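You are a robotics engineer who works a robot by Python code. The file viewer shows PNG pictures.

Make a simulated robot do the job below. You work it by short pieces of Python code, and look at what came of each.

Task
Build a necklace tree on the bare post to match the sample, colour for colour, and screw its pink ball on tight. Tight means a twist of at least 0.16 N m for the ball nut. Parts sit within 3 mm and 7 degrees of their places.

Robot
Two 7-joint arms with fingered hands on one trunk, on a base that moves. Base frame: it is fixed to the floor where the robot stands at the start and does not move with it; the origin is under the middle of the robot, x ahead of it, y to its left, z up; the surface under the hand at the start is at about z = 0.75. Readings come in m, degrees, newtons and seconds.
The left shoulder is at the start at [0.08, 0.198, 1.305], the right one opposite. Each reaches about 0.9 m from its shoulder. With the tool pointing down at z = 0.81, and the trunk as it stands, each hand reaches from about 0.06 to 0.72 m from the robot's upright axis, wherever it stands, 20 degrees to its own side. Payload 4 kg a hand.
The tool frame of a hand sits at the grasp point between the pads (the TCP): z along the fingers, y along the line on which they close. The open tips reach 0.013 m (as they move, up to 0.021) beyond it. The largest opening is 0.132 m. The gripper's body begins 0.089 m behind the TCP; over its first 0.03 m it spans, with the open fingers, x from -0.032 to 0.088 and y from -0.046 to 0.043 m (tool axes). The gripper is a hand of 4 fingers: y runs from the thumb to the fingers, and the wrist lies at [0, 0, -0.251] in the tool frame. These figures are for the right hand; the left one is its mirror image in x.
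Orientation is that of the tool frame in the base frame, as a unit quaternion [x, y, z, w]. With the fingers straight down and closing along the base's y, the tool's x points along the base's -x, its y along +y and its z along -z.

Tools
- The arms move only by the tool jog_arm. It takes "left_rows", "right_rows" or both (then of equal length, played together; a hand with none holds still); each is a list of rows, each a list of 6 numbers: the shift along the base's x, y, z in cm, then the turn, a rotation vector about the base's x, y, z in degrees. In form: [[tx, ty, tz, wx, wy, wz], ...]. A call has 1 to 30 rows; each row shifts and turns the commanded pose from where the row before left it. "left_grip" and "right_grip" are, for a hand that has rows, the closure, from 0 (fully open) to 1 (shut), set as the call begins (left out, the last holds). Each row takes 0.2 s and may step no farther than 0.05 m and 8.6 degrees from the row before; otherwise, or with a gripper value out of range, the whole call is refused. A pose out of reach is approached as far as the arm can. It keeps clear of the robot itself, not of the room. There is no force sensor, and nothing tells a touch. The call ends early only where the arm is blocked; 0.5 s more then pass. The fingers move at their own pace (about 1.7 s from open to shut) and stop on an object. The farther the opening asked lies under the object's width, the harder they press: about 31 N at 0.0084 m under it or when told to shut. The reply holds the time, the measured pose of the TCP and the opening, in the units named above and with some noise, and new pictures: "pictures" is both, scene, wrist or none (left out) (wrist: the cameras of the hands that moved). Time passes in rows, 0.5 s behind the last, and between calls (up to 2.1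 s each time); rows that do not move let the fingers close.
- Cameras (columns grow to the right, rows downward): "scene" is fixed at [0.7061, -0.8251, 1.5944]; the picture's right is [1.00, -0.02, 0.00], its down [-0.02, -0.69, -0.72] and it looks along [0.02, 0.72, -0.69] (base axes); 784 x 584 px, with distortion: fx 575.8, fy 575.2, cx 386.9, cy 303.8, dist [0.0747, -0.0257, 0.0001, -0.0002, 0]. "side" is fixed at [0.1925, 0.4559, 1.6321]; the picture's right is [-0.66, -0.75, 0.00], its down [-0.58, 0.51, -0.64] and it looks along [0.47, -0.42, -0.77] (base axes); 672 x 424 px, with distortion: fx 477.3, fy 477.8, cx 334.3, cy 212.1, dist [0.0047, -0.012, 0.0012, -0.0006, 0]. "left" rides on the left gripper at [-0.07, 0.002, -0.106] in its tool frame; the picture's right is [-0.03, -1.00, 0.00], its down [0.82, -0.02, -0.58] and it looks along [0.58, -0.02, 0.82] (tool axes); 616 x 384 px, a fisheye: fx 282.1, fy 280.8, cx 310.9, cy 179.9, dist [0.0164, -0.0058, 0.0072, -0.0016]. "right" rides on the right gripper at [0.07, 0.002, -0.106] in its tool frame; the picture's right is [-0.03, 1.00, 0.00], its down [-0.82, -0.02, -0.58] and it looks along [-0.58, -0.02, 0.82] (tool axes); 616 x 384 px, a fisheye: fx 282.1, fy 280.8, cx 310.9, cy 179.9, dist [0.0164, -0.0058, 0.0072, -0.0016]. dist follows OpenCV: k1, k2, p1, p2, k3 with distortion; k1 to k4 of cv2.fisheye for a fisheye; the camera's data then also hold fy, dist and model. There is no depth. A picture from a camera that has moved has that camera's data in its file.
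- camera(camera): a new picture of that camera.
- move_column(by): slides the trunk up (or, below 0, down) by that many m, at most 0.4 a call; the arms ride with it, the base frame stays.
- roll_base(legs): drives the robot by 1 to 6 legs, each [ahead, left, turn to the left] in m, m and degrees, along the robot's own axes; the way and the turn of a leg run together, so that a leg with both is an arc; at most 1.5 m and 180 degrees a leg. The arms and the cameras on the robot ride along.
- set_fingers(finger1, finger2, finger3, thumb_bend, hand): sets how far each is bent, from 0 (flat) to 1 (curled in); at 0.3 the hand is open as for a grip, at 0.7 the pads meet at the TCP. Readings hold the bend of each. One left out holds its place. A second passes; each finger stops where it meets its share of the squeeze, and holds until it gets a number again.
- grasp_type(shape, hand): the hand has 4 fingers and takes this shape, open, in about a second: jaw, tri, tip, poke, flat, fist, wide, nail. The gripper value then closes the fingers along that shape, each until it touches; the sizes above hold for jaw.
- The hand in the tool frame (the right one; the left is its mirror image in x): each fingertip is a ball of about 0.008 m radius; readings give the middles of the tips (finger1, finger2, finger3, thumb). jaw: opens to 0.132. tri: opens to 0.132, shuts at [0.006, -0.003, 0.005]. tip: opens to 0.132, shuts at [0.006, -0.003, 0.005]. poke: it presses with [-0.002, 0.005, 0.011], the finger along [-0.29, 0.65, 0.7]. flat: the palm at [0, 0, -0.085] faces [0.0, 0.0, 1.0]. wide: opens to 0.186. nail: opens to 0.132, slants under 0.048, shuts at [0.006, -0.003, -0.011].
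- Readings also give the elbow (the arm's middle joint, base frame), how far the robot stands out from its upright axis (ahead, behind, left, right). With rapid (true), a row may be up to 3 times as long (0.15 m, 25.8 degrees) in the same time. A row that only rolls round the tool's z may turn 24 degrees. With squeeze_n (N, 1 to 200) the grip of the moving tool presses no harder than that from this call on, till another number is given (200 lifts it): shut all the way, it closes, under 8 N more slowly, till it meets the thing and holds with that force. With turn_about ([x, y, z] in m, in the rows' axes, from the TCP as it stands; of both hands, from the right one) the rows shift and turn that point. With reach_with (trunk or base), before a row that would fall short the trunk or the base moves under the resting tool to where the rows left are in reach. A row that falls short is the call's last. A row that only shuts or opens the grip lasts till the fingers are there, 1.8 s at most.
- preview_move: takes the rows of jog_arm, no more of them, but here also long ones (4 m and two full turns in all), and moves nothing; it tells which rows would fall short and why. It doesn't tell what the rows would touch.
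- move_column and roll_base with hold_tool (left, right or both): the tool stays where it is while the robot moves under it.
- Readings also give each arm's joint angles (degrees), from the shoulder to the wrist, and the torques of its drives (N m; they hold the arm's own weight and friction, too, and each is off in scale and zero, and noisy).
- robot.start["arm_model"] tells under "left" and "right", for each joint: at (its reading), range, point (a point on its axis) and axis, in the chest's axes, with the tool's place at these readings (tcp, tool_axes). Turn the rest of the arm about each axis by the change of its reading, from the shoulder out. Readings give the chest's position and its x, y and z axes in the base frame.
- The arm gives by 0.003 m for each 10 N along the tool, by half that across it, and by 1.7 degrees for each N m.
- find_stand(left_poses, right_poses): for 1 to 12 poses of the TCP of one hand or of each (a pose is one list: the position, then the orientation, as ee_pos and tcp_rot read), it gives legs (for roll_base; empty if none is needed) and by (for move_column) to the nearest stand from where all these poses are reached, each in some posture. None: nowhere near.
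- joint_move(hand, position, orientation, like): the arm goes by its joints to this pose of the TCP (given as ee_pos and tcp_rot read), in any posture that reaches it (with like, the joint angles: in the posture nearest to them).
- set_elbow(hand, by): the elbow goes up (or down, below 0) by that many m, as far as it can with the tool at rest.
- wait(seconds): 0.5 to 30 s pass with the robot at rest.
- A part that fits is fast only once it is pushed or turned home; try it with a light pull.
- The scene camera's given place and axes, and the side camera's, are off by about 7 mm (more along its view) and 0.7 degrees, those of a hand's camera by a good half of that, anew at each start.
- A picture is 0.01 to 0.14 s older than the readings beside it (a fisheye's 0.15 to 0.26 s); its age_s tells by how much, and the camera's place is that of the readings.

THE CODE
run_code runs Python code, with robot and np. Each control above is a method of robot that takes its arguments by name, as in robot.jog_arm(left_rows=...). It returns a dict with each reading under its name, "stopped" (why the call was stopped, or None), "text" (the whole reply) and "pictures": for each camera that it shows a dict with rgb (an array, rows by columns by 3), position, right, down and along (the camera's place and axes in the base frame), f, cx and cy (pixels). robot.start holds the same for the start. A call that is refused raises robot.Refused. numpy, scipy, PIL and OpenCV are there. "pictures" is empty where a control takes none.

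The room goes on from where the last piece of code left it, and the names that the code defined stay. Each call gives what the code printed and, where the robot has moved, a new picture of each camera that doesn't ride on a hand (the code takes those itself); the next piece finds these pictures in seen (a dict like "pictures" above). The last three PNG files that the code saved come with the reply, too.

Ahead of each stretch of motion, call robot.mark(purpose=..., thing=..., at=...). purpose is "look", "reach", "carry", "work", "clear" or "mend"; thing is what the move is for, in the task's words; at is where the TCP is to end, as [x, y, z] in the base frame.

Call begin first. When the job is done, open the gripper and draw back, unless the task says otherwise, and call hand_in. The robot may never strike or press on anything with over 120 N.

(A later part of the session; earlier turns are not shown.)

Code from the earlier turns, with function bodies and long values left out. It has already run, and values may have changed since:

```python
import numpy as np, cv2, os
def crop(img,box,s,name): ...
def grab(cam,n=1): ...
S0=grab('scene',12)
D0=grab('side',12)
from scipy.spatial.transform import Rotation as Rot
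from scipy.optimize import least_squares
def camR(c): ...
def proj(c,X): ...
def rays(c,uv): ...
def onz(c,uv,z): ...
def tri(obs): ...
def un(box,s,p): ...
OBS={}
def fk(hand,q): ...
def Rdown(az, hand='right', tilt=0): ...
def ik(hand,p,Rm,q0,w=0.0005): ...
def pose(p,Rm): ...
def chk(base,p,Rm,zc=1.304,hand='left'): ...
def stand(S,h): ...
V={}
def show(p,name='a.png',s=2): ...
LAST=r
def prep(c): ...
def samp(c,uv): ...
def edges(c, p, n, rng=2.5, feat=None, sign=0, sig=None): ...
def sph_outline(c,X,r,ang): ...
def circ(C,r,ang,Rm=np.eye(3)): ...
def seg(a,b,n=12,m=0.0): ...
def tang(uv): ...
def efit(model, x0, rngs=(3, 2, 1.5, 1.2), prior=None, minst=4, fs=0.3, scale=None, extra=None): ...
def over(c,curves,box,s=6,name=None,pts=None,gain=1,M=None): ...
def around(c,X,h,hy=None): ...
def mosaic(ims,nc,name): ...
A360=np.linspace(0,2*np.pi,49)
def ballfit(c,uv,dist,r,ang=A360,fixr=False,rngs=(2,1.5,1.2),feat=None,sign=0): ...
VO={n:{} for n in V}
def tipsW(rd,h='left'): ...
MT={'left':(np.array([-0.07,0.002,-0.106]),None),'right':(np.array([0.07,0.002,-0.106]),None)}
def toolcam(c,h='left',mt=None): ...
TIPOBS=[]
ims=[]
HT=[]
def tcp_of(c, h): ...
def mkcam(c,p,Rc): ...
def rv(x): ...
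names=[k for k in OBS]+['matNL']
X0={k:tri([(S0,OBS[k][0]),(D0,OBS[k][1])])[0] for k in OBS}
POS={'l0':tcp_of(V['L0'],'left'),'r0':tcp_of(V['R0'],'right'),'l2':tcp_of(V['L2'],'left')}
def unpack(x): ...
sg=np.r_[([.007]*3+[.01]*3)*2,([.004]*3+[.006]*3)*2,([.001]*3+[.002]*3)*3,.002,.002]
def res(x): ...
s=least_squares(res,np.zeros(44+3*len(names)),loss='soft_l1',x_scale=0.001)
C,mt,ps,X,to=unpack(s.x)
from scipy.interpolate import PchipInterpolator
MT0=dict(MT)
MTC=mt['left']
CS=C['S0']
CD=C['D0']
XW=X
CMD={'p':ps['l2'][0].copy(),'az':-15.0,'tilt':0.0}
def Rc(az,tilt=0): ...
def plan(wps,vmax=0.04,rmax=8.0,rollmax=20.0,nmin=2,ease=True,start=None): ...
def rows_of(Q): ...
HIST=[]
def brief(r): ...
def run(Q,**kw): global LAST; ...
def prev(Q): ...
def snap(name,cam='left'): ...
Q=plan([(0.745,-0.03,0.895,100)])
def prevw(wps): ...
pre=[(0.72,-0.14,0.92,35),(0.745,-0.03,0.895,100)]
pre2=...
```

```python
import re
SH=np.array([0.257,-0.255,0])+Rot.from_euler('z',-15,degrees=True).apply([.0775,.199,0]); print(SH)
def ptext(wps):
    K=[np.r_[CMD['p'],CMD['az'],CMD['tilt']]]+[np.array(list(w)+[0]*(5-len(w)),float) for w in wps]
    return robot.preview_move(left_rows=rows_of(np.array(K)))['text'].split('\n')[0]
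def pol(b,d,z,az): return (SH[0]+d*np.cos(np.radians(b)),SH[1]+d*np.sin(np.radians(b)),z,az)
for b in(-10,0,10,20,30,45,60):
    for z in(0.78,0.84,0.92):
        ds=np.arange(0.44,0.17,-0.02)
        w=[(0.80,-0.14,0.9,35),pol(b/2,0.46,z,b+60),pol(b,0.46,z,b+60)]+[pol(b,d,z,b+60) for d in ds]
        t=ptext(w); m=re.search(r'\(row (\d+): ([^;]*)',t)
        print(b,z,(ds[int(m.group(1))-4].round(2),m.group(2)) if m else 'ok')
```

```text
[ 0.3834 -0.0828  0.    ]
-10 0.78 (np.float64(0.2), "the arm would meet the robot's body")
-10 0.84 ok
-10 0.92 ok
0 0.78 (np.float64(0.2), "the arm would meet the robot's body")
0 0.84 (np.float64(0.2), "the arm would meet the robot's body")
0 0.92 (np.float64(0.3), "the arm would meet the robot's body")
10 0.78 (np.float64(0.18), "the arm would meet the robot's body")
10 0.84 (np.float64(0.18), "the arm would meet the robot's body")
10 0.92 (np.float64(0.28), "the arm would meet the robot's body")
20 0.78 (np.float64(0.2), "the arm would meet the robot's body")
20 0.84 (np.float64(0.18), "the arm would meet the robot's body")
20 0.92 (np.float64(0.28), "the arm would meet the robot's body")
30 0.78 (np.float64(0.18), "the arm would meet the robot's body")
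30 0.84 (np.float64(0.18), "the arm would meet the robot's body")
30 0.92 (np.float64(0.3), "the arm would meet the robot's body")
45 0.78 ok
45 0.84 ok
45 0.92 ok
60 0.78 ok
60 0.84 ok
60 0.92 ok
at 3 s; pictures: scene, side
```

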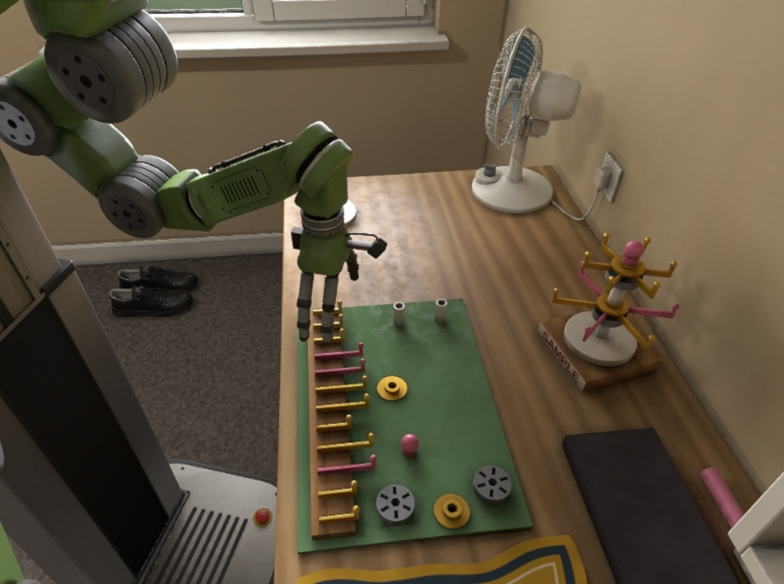

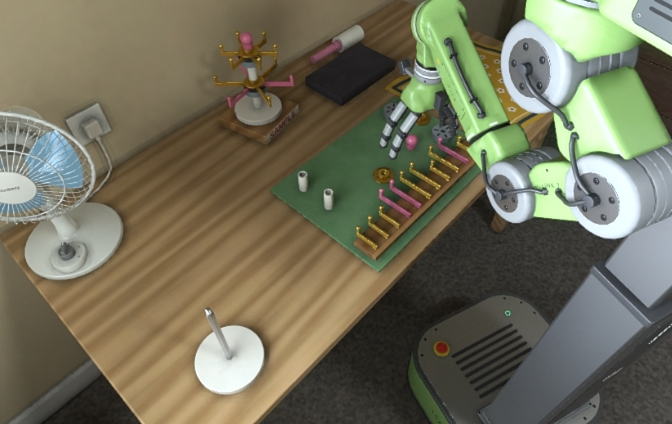

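```python
Q=plan([(0.715,-0.135,0.925,35),(0.748,-0.025,0.875,100)])
if prev(Q):
    robot.mark(purpose='reach',thing='first white sleeve',at=[0.748,-0.025,0.875])
    try: r=run(Q,left_grip=0.6)
    except robot.Refused as e: print('refused',e)
    else:
        print(r['left_fingertips'],r['left_bend']); p=snap('L3'); show(p)
```

```text
9 rows; every row is in reach
left fingertips at the last pose, as now bent (base frame): [[0.672, -0.019, 0.869], [0.678, -0.054, 0.869], [0.824, -0.028, 0.869], [0.817, 0.007, 0.869]]
refused row 2 steps farther than a row can; nothing moved
at 3 s; pictures: scene, side
```

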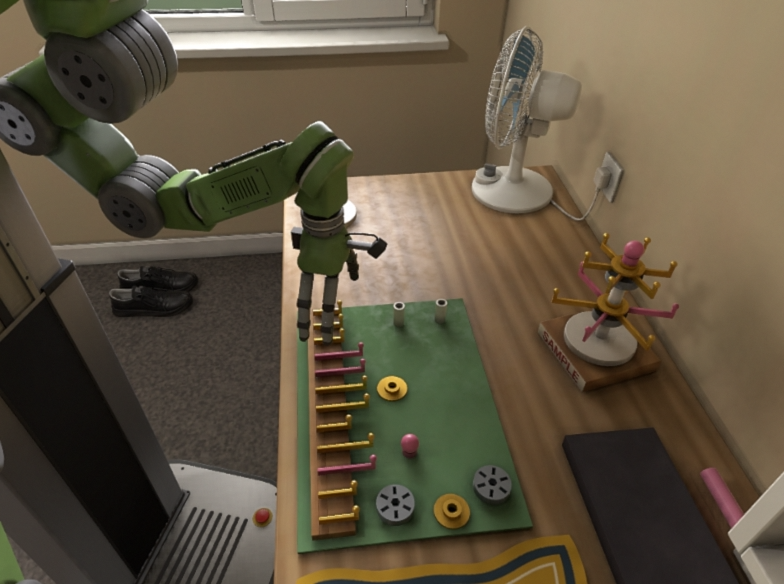

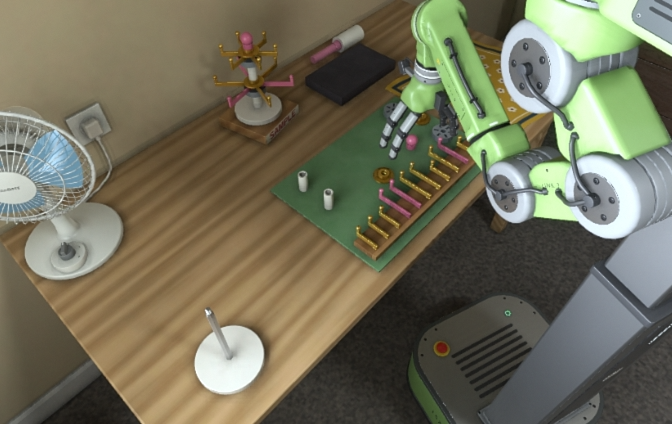

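```python
plan.__defaults__=(0.04,8.3,8.3,2,True,None)
Q=plan([(0.715,-0.135,0.925,35),(0.748,-0.025,0.875,100)])
if prev(Q):
    robot.mark(purpose='reach',thing='first white sleeve',at=[0.748,-0.025,0.875])
    r=run(Q,left_grip=0.6)
    print(r['left_fingertips'],r['left_bend']); p=snap('L3'); show(p)
```

```text
16 rows; every row is in reach
left fingertips at the last pose, as now bent (base frame): [[0.671, -0.019, 0.87], [0.678, -0.054, 0.87], [0.823, -0.028, 0.869], [0.817, 0.007, 0.869]]
t 7.7 stop None cmd [ 0.748 -0.025  0.875] az 100.0 err mm [-0.1  1.4 -1.1] deg [ 0.32  0.03 -0.02] w 0.0525 q [24.4, -23.5, 64.6, 70.7, 121.4, 145.8, -57.9] tq [-0.91, 8.69, 10.54, 6.88, 0.02, 0.14, 0.0] chest z 1.3047
[[-0.0186, 0.0341, 0.0068], [0.0183, 0.0338, 0.006], [0.0187, -0.0343, 0.0066], [-0.0181, -0.0334, 0.0046]] [0.54, 0.54, 0.54, 0.54]
at 8 s; pictures: scene, side, a.png
```

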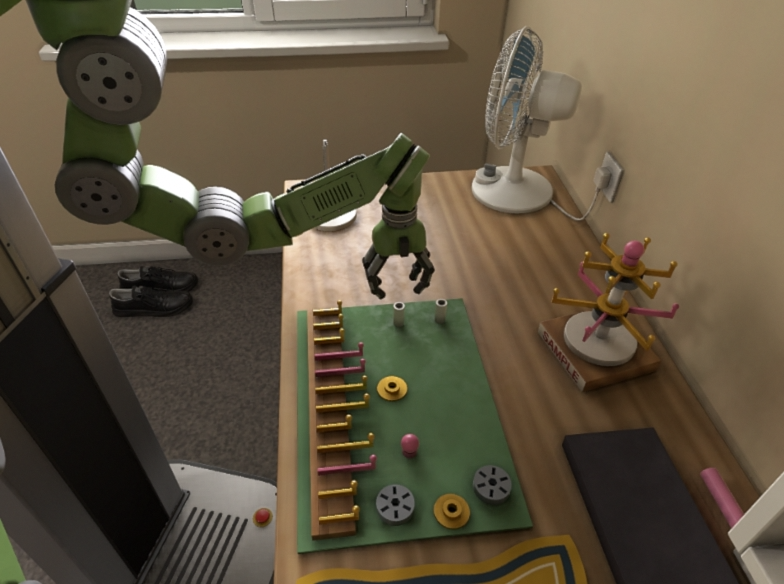

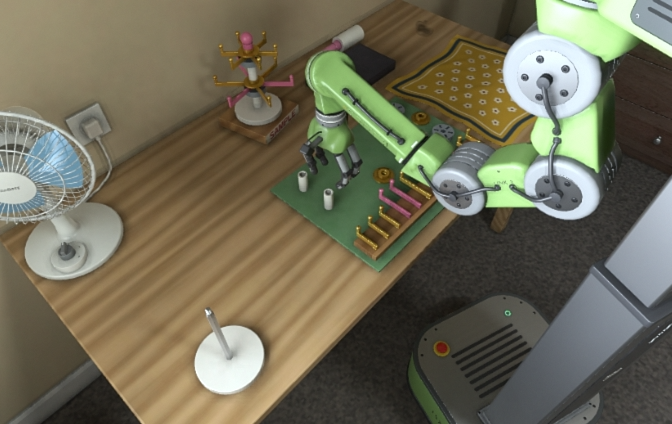

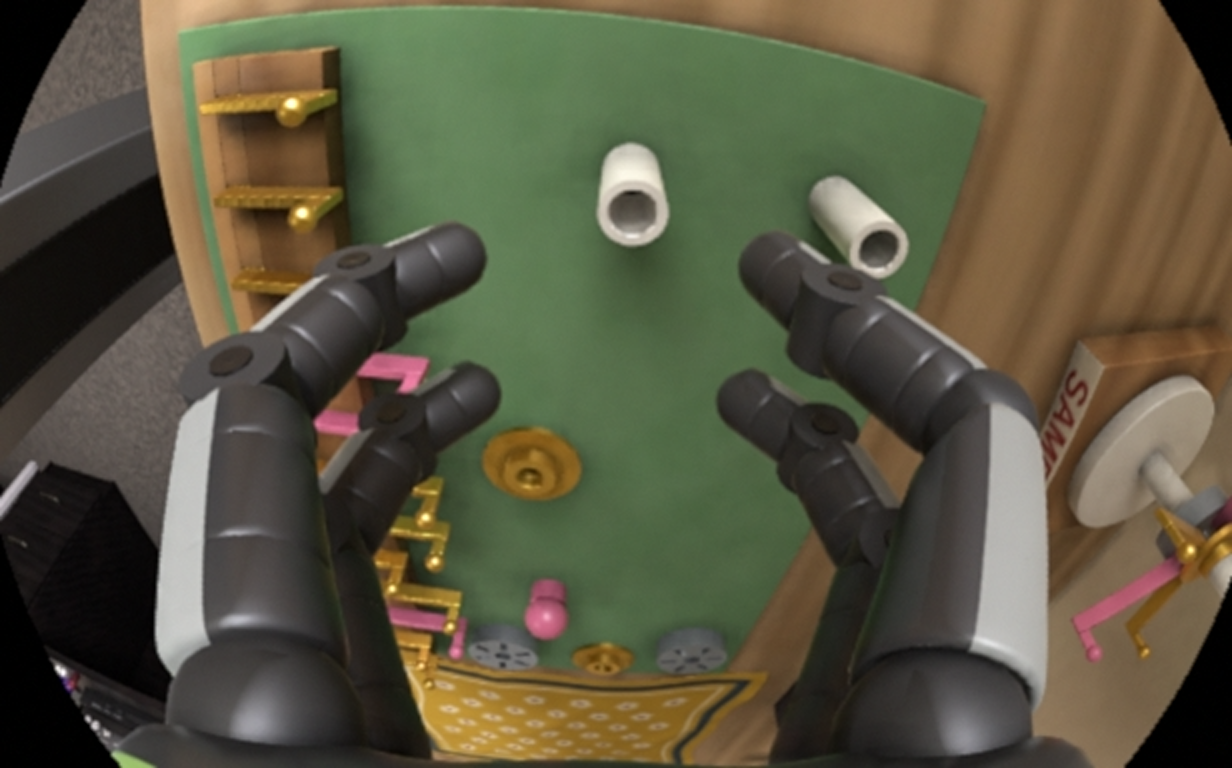

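```python
def lcam(c,p=None,Rm=None):
    # left camera of a view from a TCP pose (default: the commanded one)
    if p is None: p=c['cmd']['p']; Rm=Rc(c['cmd']['az'],c['cmd']['tilt'])
    prep(c); return mkcam(c,p+Rm@MTC[0],MTC[1]@Rm.T)
def tcam(c): return lcam(c,np.zeros(3),np.eye(3))
def circfit(c,X,r,ang=A360,rngs=(4,2.5,1.5,1.2),fixr=False,**o):
    x,info=efit(lambda x:[(c,circ([x[0],x[1],X[2]],x[2],ang),o)],[X[0],X[1],r],rngs=rngs,prior=(np.array([X[0],X[1],r]),np.array([.01,.01,1e-5 if fixr else r*.1])),scale=[1e-3]*3)
    return np.array([x[0],x[1],X[2]]),x[2],info
c=lcam(V['L3'])
im=over(c,[circ(XW[k],r,A360) for k,r in(('sleeveA',.0105),('sleeveB',.0105),('hub1',.028),('hub2',.028),('cap1',.013),('cap2',.013))]+[sph_outline(c,XW['t%d'%i],.0056,A360) for i in range(12)]+[sph_outline(c,XW['ball'],.015,A360)]+[sph_outline(c,f,.008,A360) for f in V['L3']['cmd']['p']+np.array(V['L3']['read']['left_fingertips'])@Rc(100).T],(70,0,510,350),3,'a.png',pts=proj(c,[XW[k] for k in('matFL','matNL','matFR','sCornerA','sl1','sl2')]))
crop(V['L3']['rgb'],(85,10,195,160),8,'b.png')
crop(V['L3']['rgb'],(170,200,380,350),6,'c.png')
```

```text
at 8 s; pictures: a.png, b.png, c.png
```

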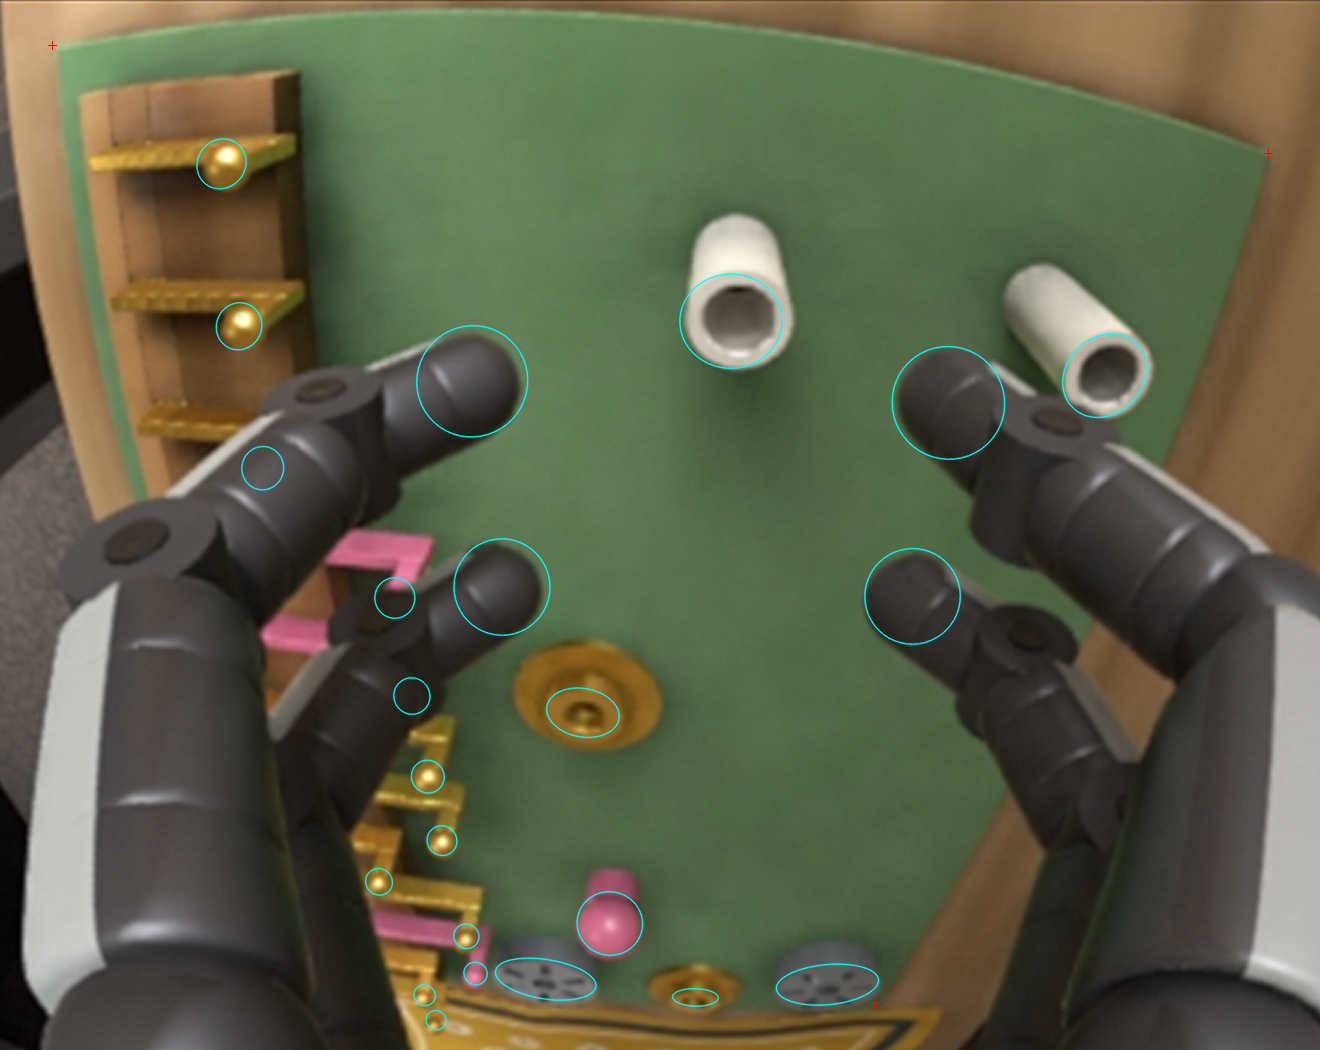

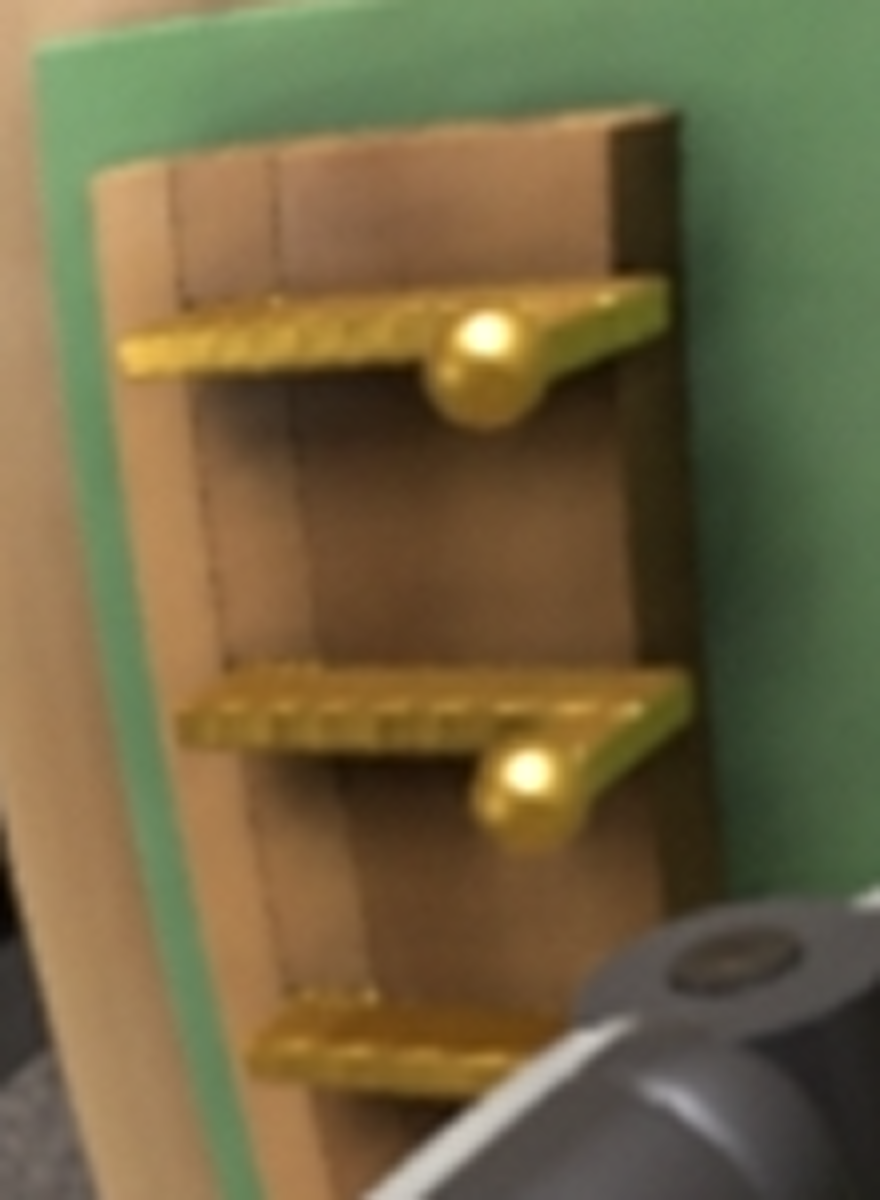

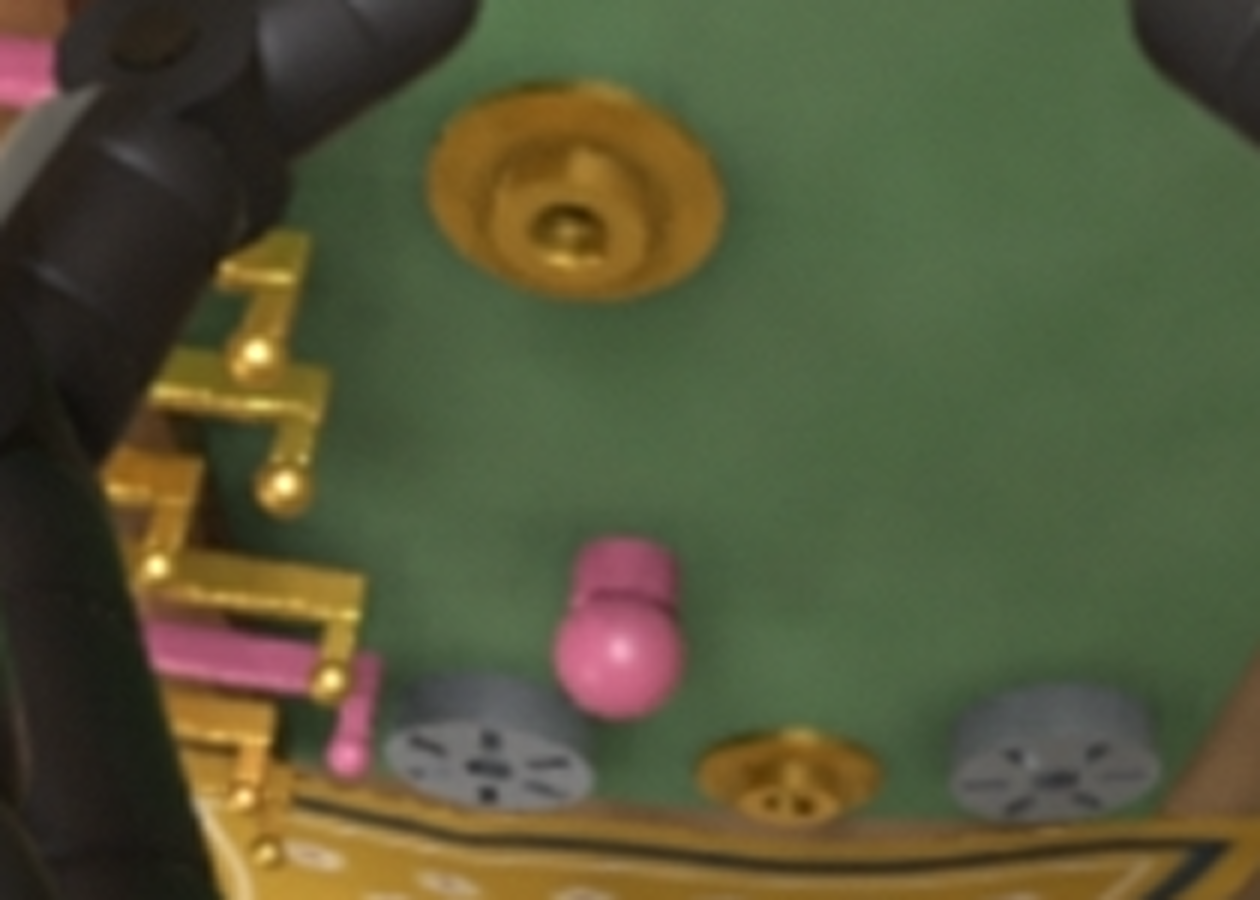

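```python
c=lcam(V['L3']); ims=[]
for k,r in(('sleeveA',.0113),('sleeveB',.0113),('hub1',.028),('hub2',.028)):
    Xc,rr,info=circfit(c,XW[k]+([0.001,0,0] if k[0]=='s' else 0),r if k[0]=='h' else 0.0072,rngs=(3,2,1.2))
    cur=[circ(Xc,rr,A360)]
    if k[0]=='s':
        X2,r2,i2=circfit(c,Xc,0.0113,np.linspace(np.radians(190),np.radians(370),25),rngs=(2,1.2)); print(X2,r2); cur.append(circ(X2,r2,A360))
    VO['L3'][k]=tuple(proj(c,Xc)[0]); print(k,Xc,rr,info['mad']); ims.append(over(c,cur,around(c,Xc,30),5,M=info['M']))
for k,r in(('t0',.0056),('t1',.0056),('t5',.0056),('t6',.0056),('t9',.0056),('ball',.0145)):
    x,Xc,info=ballfit(c,proj(c,XW[k])[0],np.linalg.norm(XW[k]-c['position']),r); VO['L3'][k]=tuple(x[:2]); print(k,x); ims.append(over(c,[sph_outline(c,Xc,x[2],A360)],around(c,Xc,15),10,M=info['M']))
VO['L3']['matNL']=un((85,10),8,(34,52)); VO['L3']['matFL']=un((70,0),3,(1270,155))
def fingerfit(n,idx=(0,1,2,3),arcs=None,r=0.0073,fixr=False):
    tc=tcam(V[n]); F=np.array(V[n]['read']['left_fingertips']); out=[]; ims=[]
    for i in idx:
        a0,a1=arcs[i] if arcs else ((-110,50) if F[i][1]>0 else (130,290))
        x,Xc,info=ballfit(tc,proj(tc,F[i])[0],np.linalg.norm(F[i]-tc['position']),r,np.radians(np.linspace(a0,a1,25)),rngs=(3,2,1.2),fixr=fixr)
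        out.append((F[i],x[:2].copy(),x[2]/np.linalg.norm(F[i]-tc['position']))); ims.append(over(tc,[sph_outline(tc,Xc,x[2],A360)],around(tc,Xc,30),5,gain=1.5,M=info['M'])); print(n,i,x,round(info['mad'],2))
    return out,ims
o,i2=fingerfit('L3'); ims+=i2; HT=o
o,i2=fingerfit('L2',arcs=[(-150,30),(-140,20),(170,310),(170,300)]); ims+=i2; HT+=o
mosaic(ims,5,'a.png')
```

```text
[ 0.7521 -0.0174  0.8111] 0.010956493202564999
sleeveA [ 0.7519 -0.0169  0.8111] 0.007334653793267361 0.13495971902121576
[ 0.8363 -0.0102  0.8106] 0.011075212727637458
sleeveB [ 0.836  -0.0099  0.8106] 0.007283101388047928 0.13536852597120097
hub1 [ 0.7293 -0.4139  0.7771] 0.02947489653217891 0.17151034611782254
hub2 [ 0.8835 -0.3851  0.7772] 0.029419049806665605 0.11141070216006851
t0 [145.7037  54.0986   0.0059]
t1 [151.4609 107.0374   0.006 ]
t5 [213.1538 258.5437   0.0058]
t6 [217.776  280.1002   0.0062]
t9 [227.1864 325.3008   0.0044]
ball [272.3689 308.7534   0.0142]
L3 0 [225.4571 128.6411   0.0075] 0.14
L3 1 [234.4956 196.7071   0.0077] 0.15
L3 2 [373.8982 200.3857   0.008 ] 0.16
L3 3 [386.9006 133.8433   0.0077] 0.14
L2 0 [143.7795 131.6719   0.0081] 0.07
L2 1 [162.1102 194.8654   0.0081] 0.16
L2 2 [445.603  201.4775   0.0079] 0.18
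L2 3 [466.6758 138.5161   0.0071] 0.18
at 8 s; pictures: a.png
```

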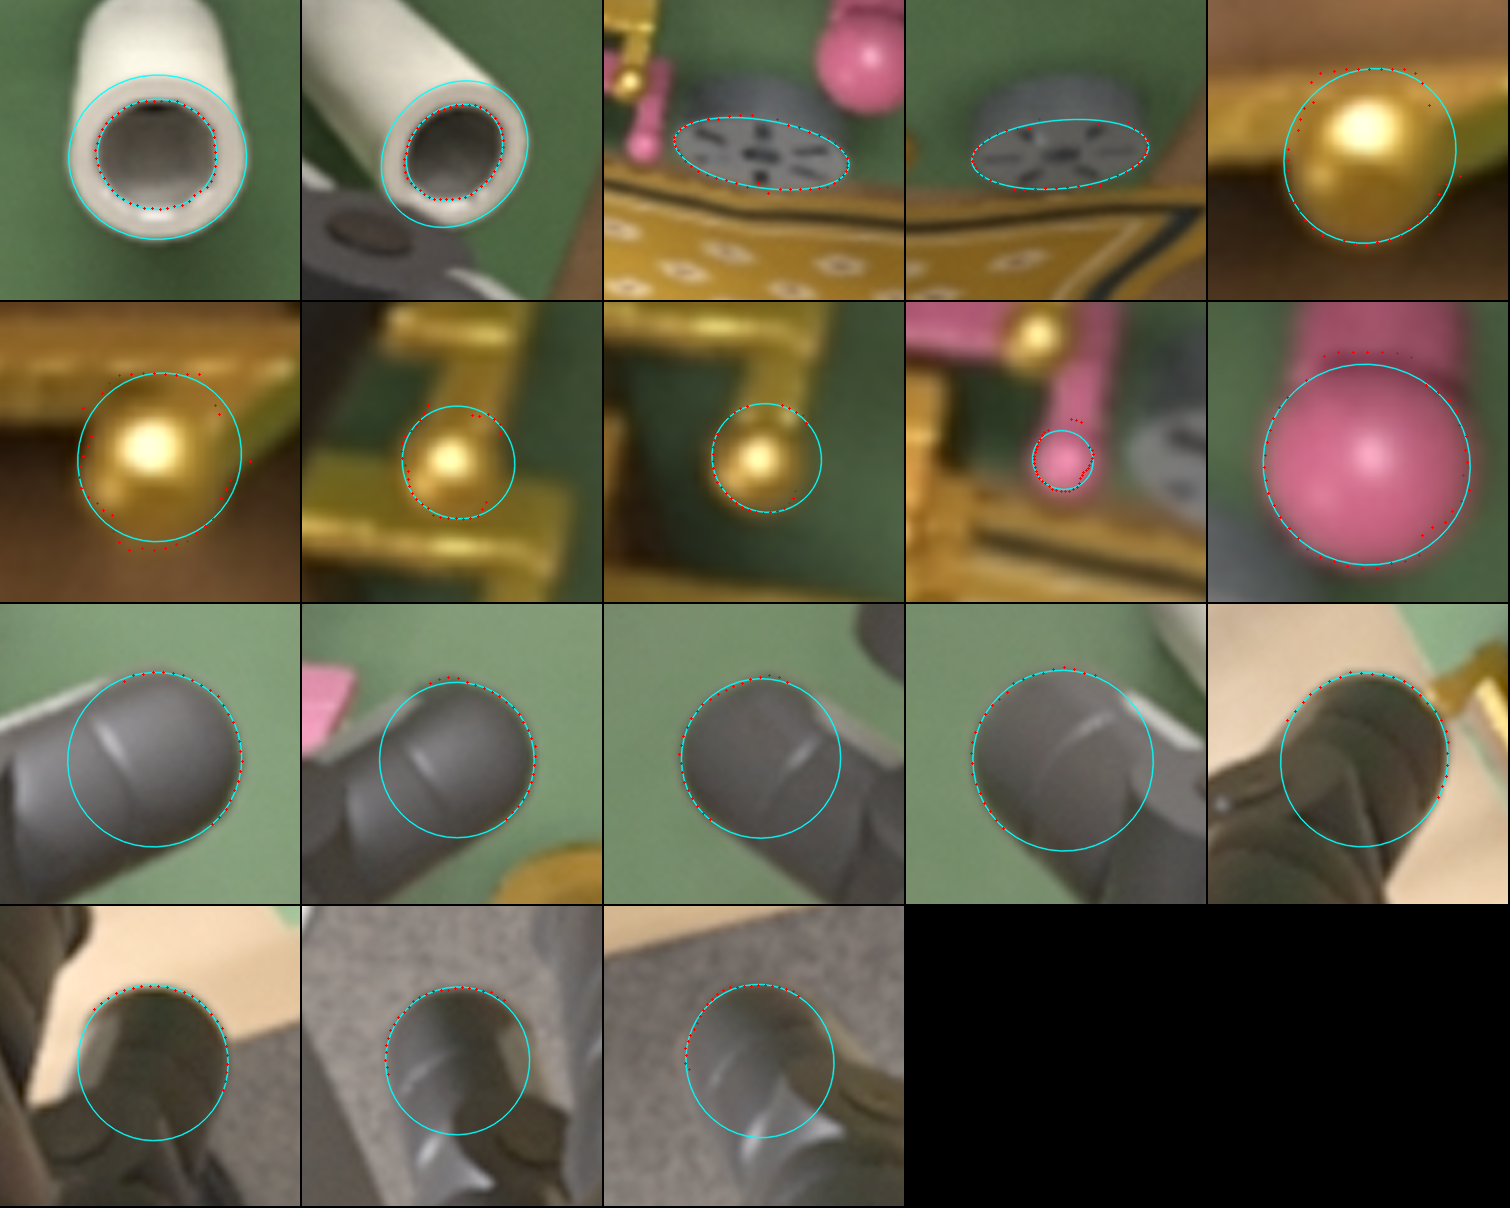

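```python
c=V['L3']
for uv,n in(((333,104),(1,0)),((299,104),(-1,0)),((243,129),(1,0)),((369,134),(-1,0))):
    t=np.arange(-5,5.1,1); print([int(c['rgb'][uv[1],int(uv[0]+n[0]*k),1]) for k in t])
V['L2']['cmd']={'p':HIST[0][0]['p']*0+ps['l2'][0],'az':-15.0,'tilt':0.0}
for k in('t9',): VO['L3'].pop(k,None)
def BA(lviews,sigp=0.0008,sigr=0.003,verbose=True):
    global MTC,XW,CS,CD,OFF,VP
    ks=sorted({k for n in ['S0','D0','R0']+lviews for k in VO[n] if k in XW and sum(k in VO[m] for m in ['S0','D0','R0']+lviews)>=2})
    nv=len(lviews); o=42; XW0=dict(XW)
    def unp(x):
        C={}
        for j,n in enumerate(('S0','D0')): C[n]=mkcam(V[n],V[n]['position']+x[6*j:6*j+3],camR(V[n])@rv(x[6*j+3:6*j+6]))
        mt={h:(MT0[h][0]+x[12+6*j:15+6*j],MT0[h][1]@rv(x[15+6*j:18+6*j])) for j,h in enumerate(('left','right'))}
        ps={k:(POS[k][0]+x[24+6*j:27+6*j],rv(x[27+6*j:30+6*j])@POS[k][1]) for j,k in enumerate(('l0','r0'))}
        C['R0']=mkcam(V['R0'],ps['r0'][0]+ps['r0'][1]@mt['right'][0],mt['right'][1]@ps['r0'][1].T)
        for j,n in enumerate(lviews):
            cm=V[n]['cmd']; d=x[o+6*j:o+6*j+6]; p=cm['p']+x[36:39]+d[:3]; Rm=rv(d[3:]+x[39:42])@Rc(cm['az'],cm['tilt']); ps[n]=(p,Rm)
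            C[n]=mkcam(V[n],p+Rm@mt['left'][0],mt['left'][1]@Rm.T)
        X={k:XW0[k]+x[o+6*nv+3*j:o+6*nv+3*j+3] for j,k in enumerate(ks)}
        return C,mt,ps,X
    sg=np.r_[([.007]*3+[.01]*3)*2,([.004]*3+[.006]*3)*2,([.001]*3+[.002]*3)*2,[.003]*3+[.003]*3,([sigp]*3+[sigr]*3)*nv]
    RD={n:tcp_of(V[n],'left') for n in lviews}
    UV={n:([k for k in VO[n] if k in ks],np.array([VO[n][k] for k in VO[n] if k in ks])) for n in ['S0','D0','R0']+lviews}
    HF=np.array([h[0] for h in HT]); HU=np.array([h[1] for h in HT])
    def res(x):
        C,mt,ps,X=unp(x); e=[x[:len(sg)]/sg]
        for n in C:
            if len(UV[n][0]): e.append(((proj(C[n],[X[k] for k in UV[n][0]])-UV[n][1])/(0.4 if n in lviews else 0.5)).ravel())
        for n,h,i,uv in TIPOBS:
            k={'S0left':'l0','D0left':'l0','D0right':'r0','S2left':'L2','D2left':'L2'}[n+h]
            e.append((proj(C[n[0]+'0'],ps[k][0]+ps[k][1]@np.array(robot.start[h+'_fingertips'][i]))[0]-uv)/0.8)
        e.append(((proj(toolcam(V['L2'],mt=mt['left']),HF)-HU)/1.0).ravel())
        for n in lviews: e.append((ps[n][0]-RD[n][0])/0.0009); e.append(Rot.from_matrix(ps[n][1]@RD[n][1].T).as_rotvec()/0.002)
        e.append((X['postTop']-X['postBase'])[:2]/0.0005)
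        for g in(['t%d'%i for i in range(12)],['matFL','matNR','matFR','matNL'],['hub1','hub2'],['cap1','cap2']):
            z=np.array([X[k][2] for k in g]); e.append((z-z.mean())/0.0005)
        return np.concatenate(e)
    s=least_squares(res,np.zeros(len(sg)+3*len(ks)),loss='soft_l1',x_scale=0.001,max_nfev=25)
    C,mt,ps,X=unp(s.x); MTC=mt['left']; XW.update(X); CS=C['S0']; CD=C['D0']; OFF=s.x[36:42]; VP=ps
    if verbose:
        print('mount',s.x[12:18]*1e3,'off',OFF*1e3,'rms',np.sqrt(np.mean(s.fun**2)))
        for j,n in enumerate(lviews): print(n,(s.x[o+6*j:o+6*j+6]*1e3).round(2),np.abs(proj(C[n],[X[k] for k in UV[n][0]])-UV[n][1]).mean().round(2) if len(UV[n][0]) else '')
        print('tips',(proj(toolcam(V['L2'],mt=MTC),HF)-HU).round(1).tolist())
    return C
C=BA(['L2','L3'])
for k in('sleeveA','sleeveB','hub1','hub2','cap1','cap2','ball','t0','t5','t11','matFL','postTop','postBase'): print(k,XW[k])
```

```text
[158, 181, 187, 187, 187, 171, 130, 103, 100, 103, 103]
[127, 168, 192, 197, 194, 174, 139, 111, 109, 110, 111]
[49, 47, 44, 43, 55, 85, 116, 127, 128, 127, 126]
[46, 45, 46, 45, 50, 72, 99, 108, 109, 108, 108]
mount [ 2.0328 -2.3961  6.1103 -0.5744 -1.945   6.7206] off [0.0669 0.2397 0.2696 2.5892 0.1556 1.3788] rms 0.4847087470171905
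L2 [ 0.36  0.09 -0.23  0.14 -0.23  1.18] 0.14
L3 [-0.36 -0.07  0.25  2.29  0.39  0.15] 0.09
tips [[0.7, -1.2], [1.6, -0.3], [-0.0, -0.8], [-1.0, 0.9], [0.4, -0.1], [-0.2, -0.2], [1.1, -0.7], [0.6, 1.3]]
sleeveA [ 0.7517 -0.0169  0.8088]
sleeveB [ 0.8366 -0.0096  0.8085]
hub1 [ 0.7301 -0.4081  0.7758]
hub2 [ 0.8821 -0.3787  0.776 ]
cap1 [ 0.733  -0.1835  0.771 ]
cap2 [ 0.816  -0.4172  0.7711]
ball [ 0.7569 -0.3126  0.7846]
t0 [0.6342 0.0003 0.8035]
t5 [ 0.6844 -0.1927  0.8033]
t11 [ 0.6725 -0.4302  0.8029]
matFL [0.8911 0.0542 0.7582]
postTop [0.5978 0.3697 0.9572]
postBase [0.5978 0.3696 0.769 ]
at 8 s; pictures: none, as the robot has not moved
```

```python
def tcp_for(P,loc,az,tilt=0): return np.asarray(P)-Rc(az,tilt)@np.asarray(loc)
FAR=np.array([0.0185,0,0.006])
g=tcp_for(np.r_[XW['sleeveA'][:2],0.800],FAR,110,25); print(g)
Q=plan([(g[0],g[1]-0.003,g[2]+0.035,107,19),(*g,110,25)],vmax=0.02,rmax=6)
prevw([(*g,110,25),(g[0],g[1],0.86,115,25),(0.70,0.2,0.98,170,25),(0.59,0.355,1.02,225,25),(0.59,0.355,0.81,225,25)])
if prev(Q):
    robot.mark(purpose='reach',thing='first white sleeve',at=g.tolist())
    r=run(Q,squeeze_n=20); p=snap('L4'); c=lcam(p)
    over(c,[circ(XW['sleeveA'],.011,A360),circ(XW['sleeveA']-[0,0,.05],.011,A360),circ(XW['sleeveB'],.011,A360)],(100,40,540,330),3,'a.png')
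```

```text
[0.7451 0.0012 0.7976]
5 every row is in reach
8 rows; every row is in reach
left fingertips at the last pose, as now bent (base frame): [[0.708, 0.004, 0.784], [0.719, -0.026, 0.799], [0.783, -0.003, 0.799], [0.772, 0.028, 0.785]]
t 9.8 stop None cmd [0.7451 0.0012 0.7976] az 110.0 err mm [0.4 1.5 0.1] deg [ 0.28  0.13 -0.09] w 0.0525 q [45.0, -15.1, 42.7, 72.1, 158.4, 129.4, -51.8] tq [-0.65, 8.7, 8.94, 7.31, 0.61, 0.32, 0.01] chest z 1.3047
at 10 s; pictures: scene, side, a.png
```

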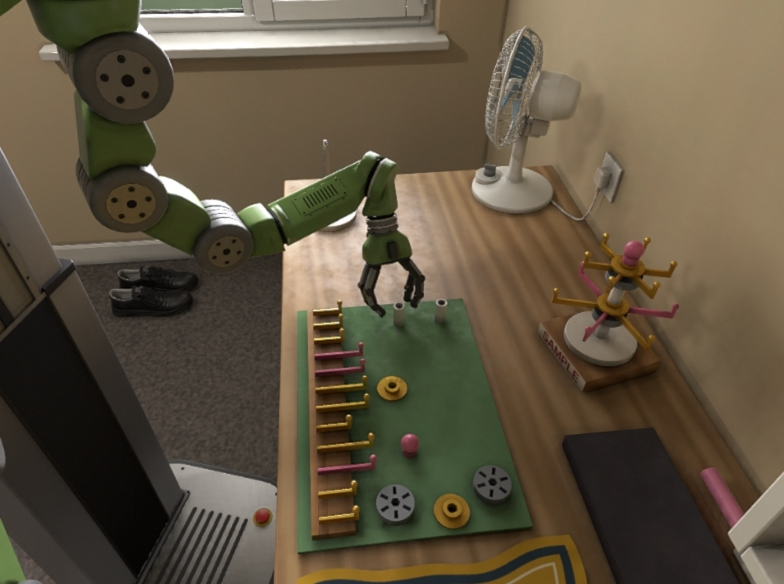

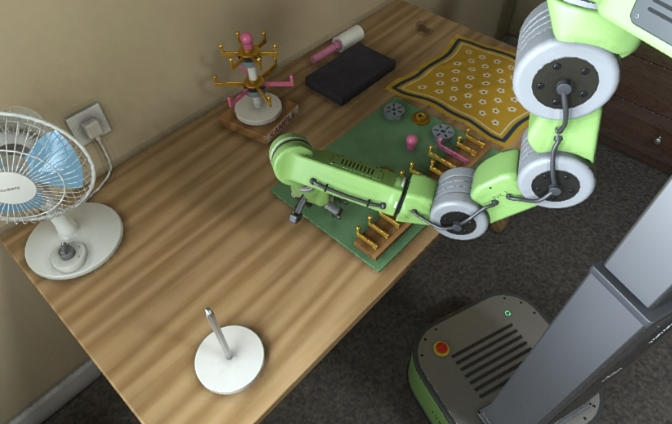

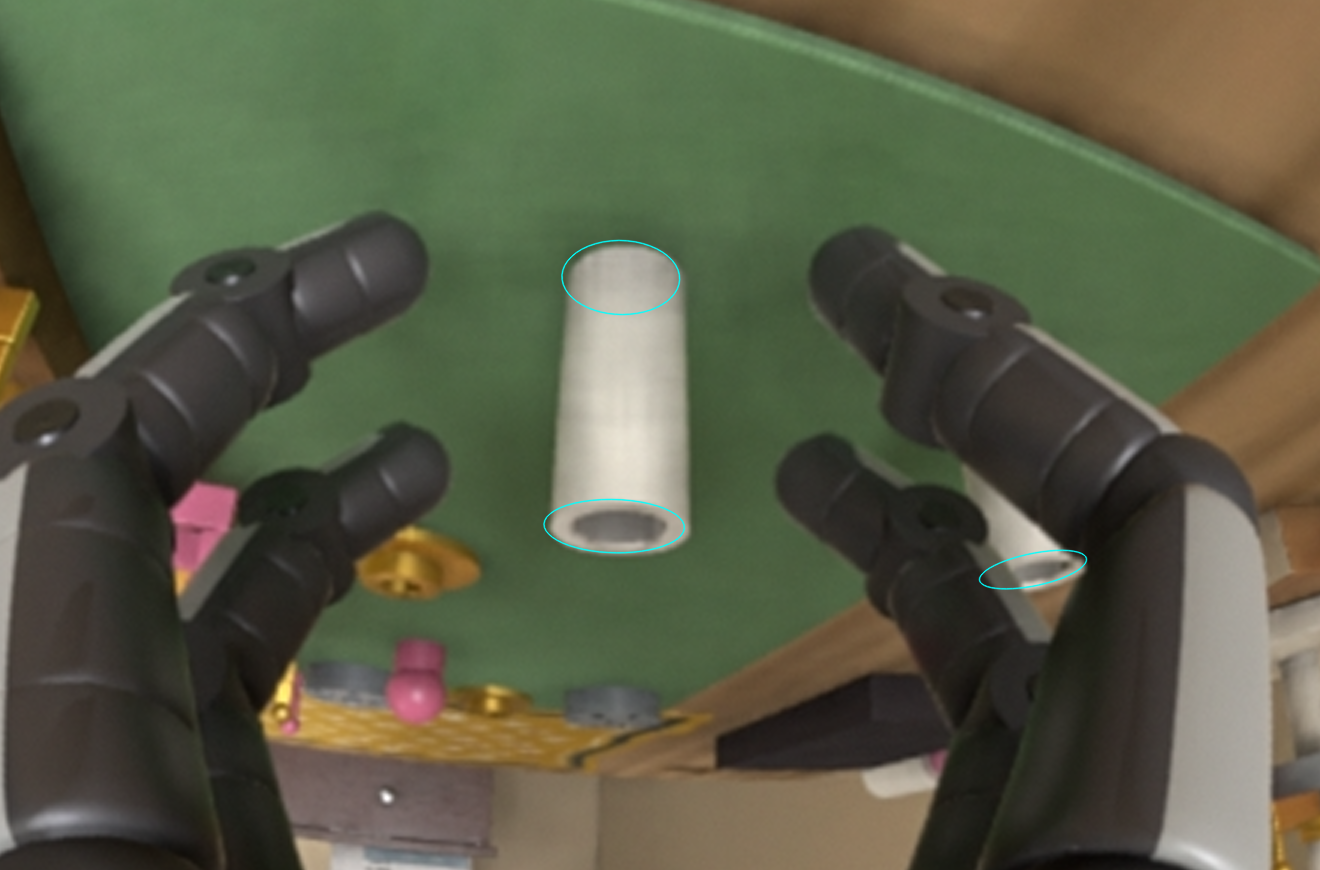

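```python
c=lcam(V['L4'])
Xc,rr,info=circfit(c,XW['sleeveA'],0.0073,rngs=(3,2,1.2)); VO['L4']['sleeveA']=tuple(proj(c,Xc)[0]); print(Xc,rr,info['mad'])
x,Xc,info=ballfit(c,proj(c,XW['ball'])[0],np.linalg.norm(XW['ball']-c['position']),.0142,np.radians(np.linspace(-30,210,30))); VO['L4']['ball']=tuple(x[:2]); print(x,proj(c,XW['ball']))
C=BA(['L2','L3','L4']); print(XW['sleeveA'],VP['L4'][1].T@(np.r_[XW['sleeveA'][:2],0.8]-VP['L4'][0]))
robot.mark(purpose='reach',thing='first white sleeve',at=CMD['p'].tolist())
r=robot.set_fingers(finger2=0.72,finger3=0.72,hand='left'); LAST=r; brief(r); print(r['left_fingertips'],r['left_bend'])
p=snap('L5'); c=lcam(p)
over(c,[circ(XW['sleeveA'],.011,A360),circ(XW['sleeveA']-[0,0,.05],.011,A360)],(200,80,420,260),5,'a.png')
```

```text
[ 0.7525 -0.0166  0.8088] 0.007356133498568771 0.21231667084601635
[237.4641 271.0971   0.0133] [[237.0617 270.5102]]
mount [ 1.9888 -2.3147  6.0502 -0.8524 -1.8277  6.8051] off [0.1203 0.7901 0.201  3.2705 0.4008 0.9514] rms 0.4916321727186615
L2 [ 0.54 -0.03 -0.21 -0.27 -0.63  1.45] 0.14
L3 [ 0.   -0.06  0.24  1.92  0.11  0.44] 0.09
L4 [-0.53  0.15 -0.02  0.9   0.94 -0.87] 0.06
tips [[0.8, -1.1], [1.8, -0.2], [-0.0, -0.7], [-0.9, 1.0], [0.5, 0.0], [-0.1, -0.1], [1.1, -0.7], [0.6, 1.3]]
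[ 0.7522 -0.0163  0.8086] [ 0.019  -0.0007  0.0063]
t 11.0 stop None cmd [0.7451 0.0012 0.7976] az 110.0 err mm [ 0.4  1.5 -0.2] deg [ 0.46 -0.   -0.05] w 0.0534 q [45.0, -15.1, 42.7, 72.1, 158.5, 129.4, -51.8] tq [-0.67, 9.25, 9.61, 6.7, 0.43, 0.49, -0.02] chest z 1.3047
[[-0.0186, 0.0341, 0.0068], [0.0179, 0.0166, 0.0058], [0.0184, -0.0174, 0.006], [-0.0181, -0.0334, 0.0046]] [0.54, 0.65, 0.64, 0.54]
at 11 s; pictures: scene, side, a.png
```

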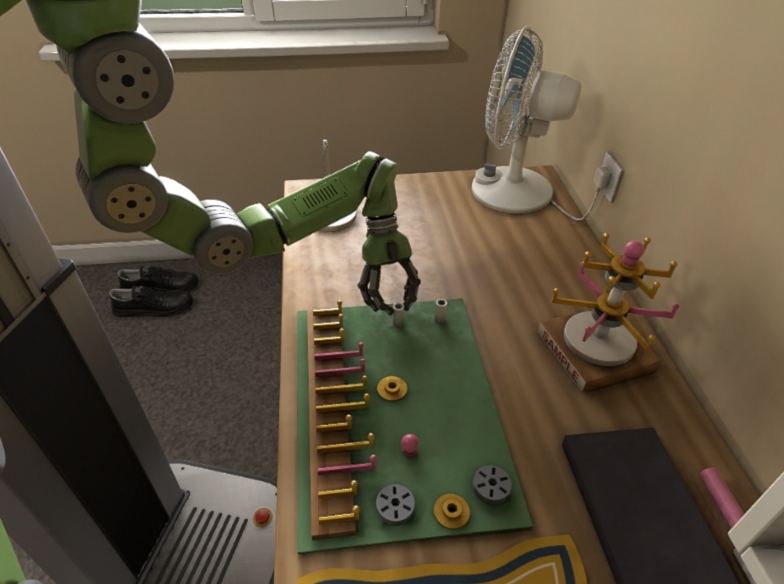

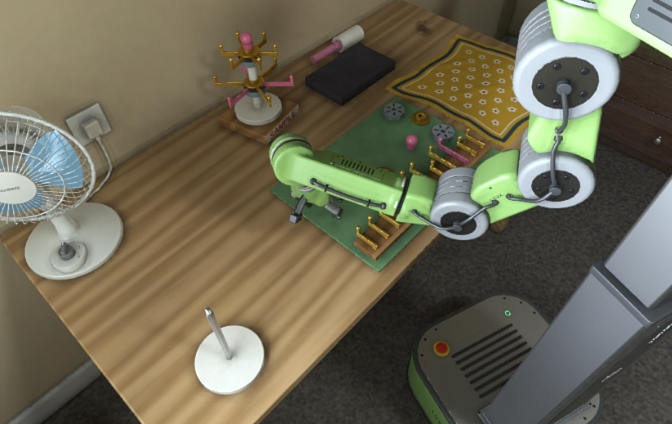

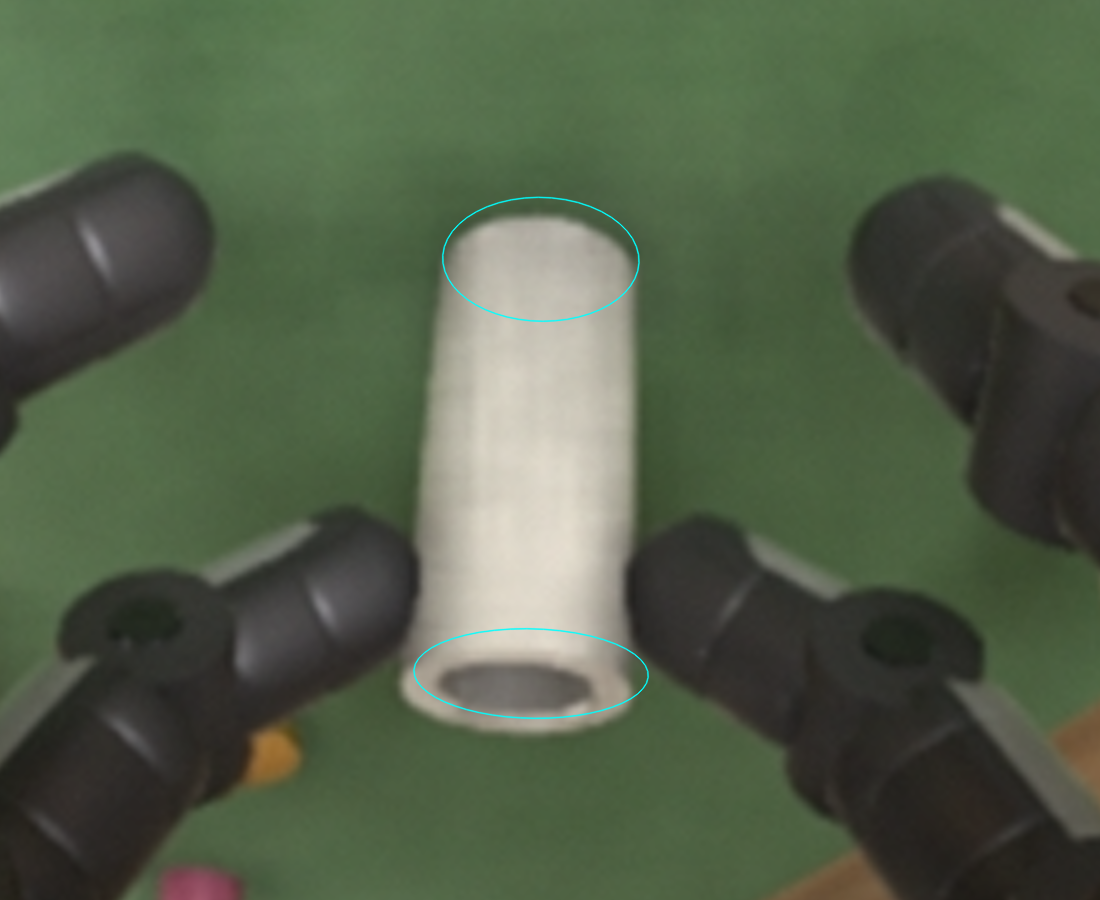

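```python
def frame_z(a):
    a=np.asarray(a,float); a=a/np.linalg.norm(a); x=np.cross([0,1,0],a); x/=np.linalg.norm(x); return np.stack([x,np.cross(a,x),a],1)
def cyl_curves(c,T,ax,L,r,rin=None,m0=0.05,m1=0.95,botarc=70,toparc=80):
    # T top centre, ax upward axis
    ax=ax/np.linalg.norm(ax); d=c['position']-T; d=d-ax*(d@ax); D=np.linalg.norm(d); u=d/D; v=np.cross(ax,u); Rm=np.stack([u,v,ax],1)
    th=np.arccos(min(r/D,1)); out=[]
    for s in(1,-1):
        o=r*(np.cos(th)*u+s*np.sin(th)*v); out.append(seg(T+o-ax*L*m0,T+o-ax*L*m1,14))
    out.append(circ(T-ax*L,r,np.radians(np.linspace(-botarc,botarc,16)),Rm))
    out.append(circ(T,r,np.radians(np.linspace(180-toparc,180+toparc,16)),Rm))
    if rin: out.append(circ(T,rin,A360,Rm))
    return out
c=lcam(V['L4'],*VP['L4'])
x,info=efit(lambda x:[(c,k,{}) for k in cyl_curves(c,x[:3],np.array([0,0,1.]),x[3],x[4],x[5])],np.r_[XW['sleeveA'],.05,.011,.0073],prior=(np.r_[XW['sleeveA'],.05,.011,.0073],np.array([.0003]*3+[.003,.001,.001])),scale=[1e-3]*6); print(x,info['mad']); SL=x[3:]
def sleeve_in_hand(n,T0,ax0):
    c=tcam(V[n]); B=frame_z(ax0)
    f=lambda x:cyl_curves(c,x[:3],B@np.array([x[3],x[4],1]),SL[0],SL[1],SL[2],m0=0.35)
    x,info=efit(lambda x:[(c,k,{}) for k in f(x)],np.r_[T0,0,0],rngs=(5,3,2,1.2),prior=(np.r_[T0,0,0],np.array([.003]*3+[.1,.1])),scale=[1e-3]*3+[.02,.02])
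    ax=B@np.array([x[3],x[4],1]); ax/=np.linalg.norm(ax); print('top',x[:3],'axis (world)',Rc(CMD['az'],CMD['tilt'])@ax,'mad',info['mad'])
    return x[:3],ax,f(x)
T,ax,cur=sleeve_in_hand('L5',VP['L4'][1].T@(XW['sleeveA']-VP['L4'][0]),VP['L4'][1].T@np.array([0,0,1.]))
g=CMD['p']; e=tcp_for((0.645,0.29,1.005),FAR,205,25)
Q=plan([(g[0],g[1],g[2]+0.03,110,25),(0.735,0.08,0.90,135,25),(*e,205,25)])
if prev(Q):
    robot.mark(purpose='carry',thing='first white sleeve',at=e.tolist())
    r=run(Q); print(r['left_fingertips']); p=snap('L6'); c=lcam(p)
    T,ax,cur=sleeve_in_hand('L6',T,ax)
    im=over(c,[seg(XW['postTop'],XW['postBase']),circ(XW['postBase'],.062,A360)]+[k@Rc(205,25).T+CMD['p'] for k in cur],(0,0,616,384),2,'a.png')
    over(c,[],around(c,XW['postTop']-[0,0,.03],50),8,'b.png')
```

```text
[ 0.7524 -0.0163  0.8088  0.0494  0.0109  0.0075] 0.18725857554050648
top [ 0.0237  0.0007 -0.0021] axis (world) [-0.0198 -0.013   0.9997] mad 0.1812723867730596
15 rows; every row is in reach
left fingertips at the last pose, as now bent (base frame): [[0.629, 0.247, 0.989], [0.651, 0.277, 1.004], [0.637, 0.307, 1.004], [0.6, 0.308, 0.99]]
t 14.4 stop None cmd [0.6275 0.2818 1.0026] az 205.0 err mm [-0.2  1.9 -0.5] deg [-0.17  0.25  0.05] w 0.0534 q [80.7, -11.5, 56.0, 89.3, 135.7, 149.9, -2.4] tq [-1.4, 10.07, 10.18, 6.04, 0.25, 0.13, 0.02] chest z 1.3026
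[[-0.0186, 0.0341, 0.0068], [0.0179, 0.0166, 0.0058], [0.0184, -0.0174, 0.006], [-0.0181, -0.0334, 0.0046]]
top [ 0.0238  0.0004 -0.0017] axis (world) [ 0.0134 -0.0182  0.9997] mad 0.16808435820054865
at 14 s; pictures: scene, side, a.png, b.png
```

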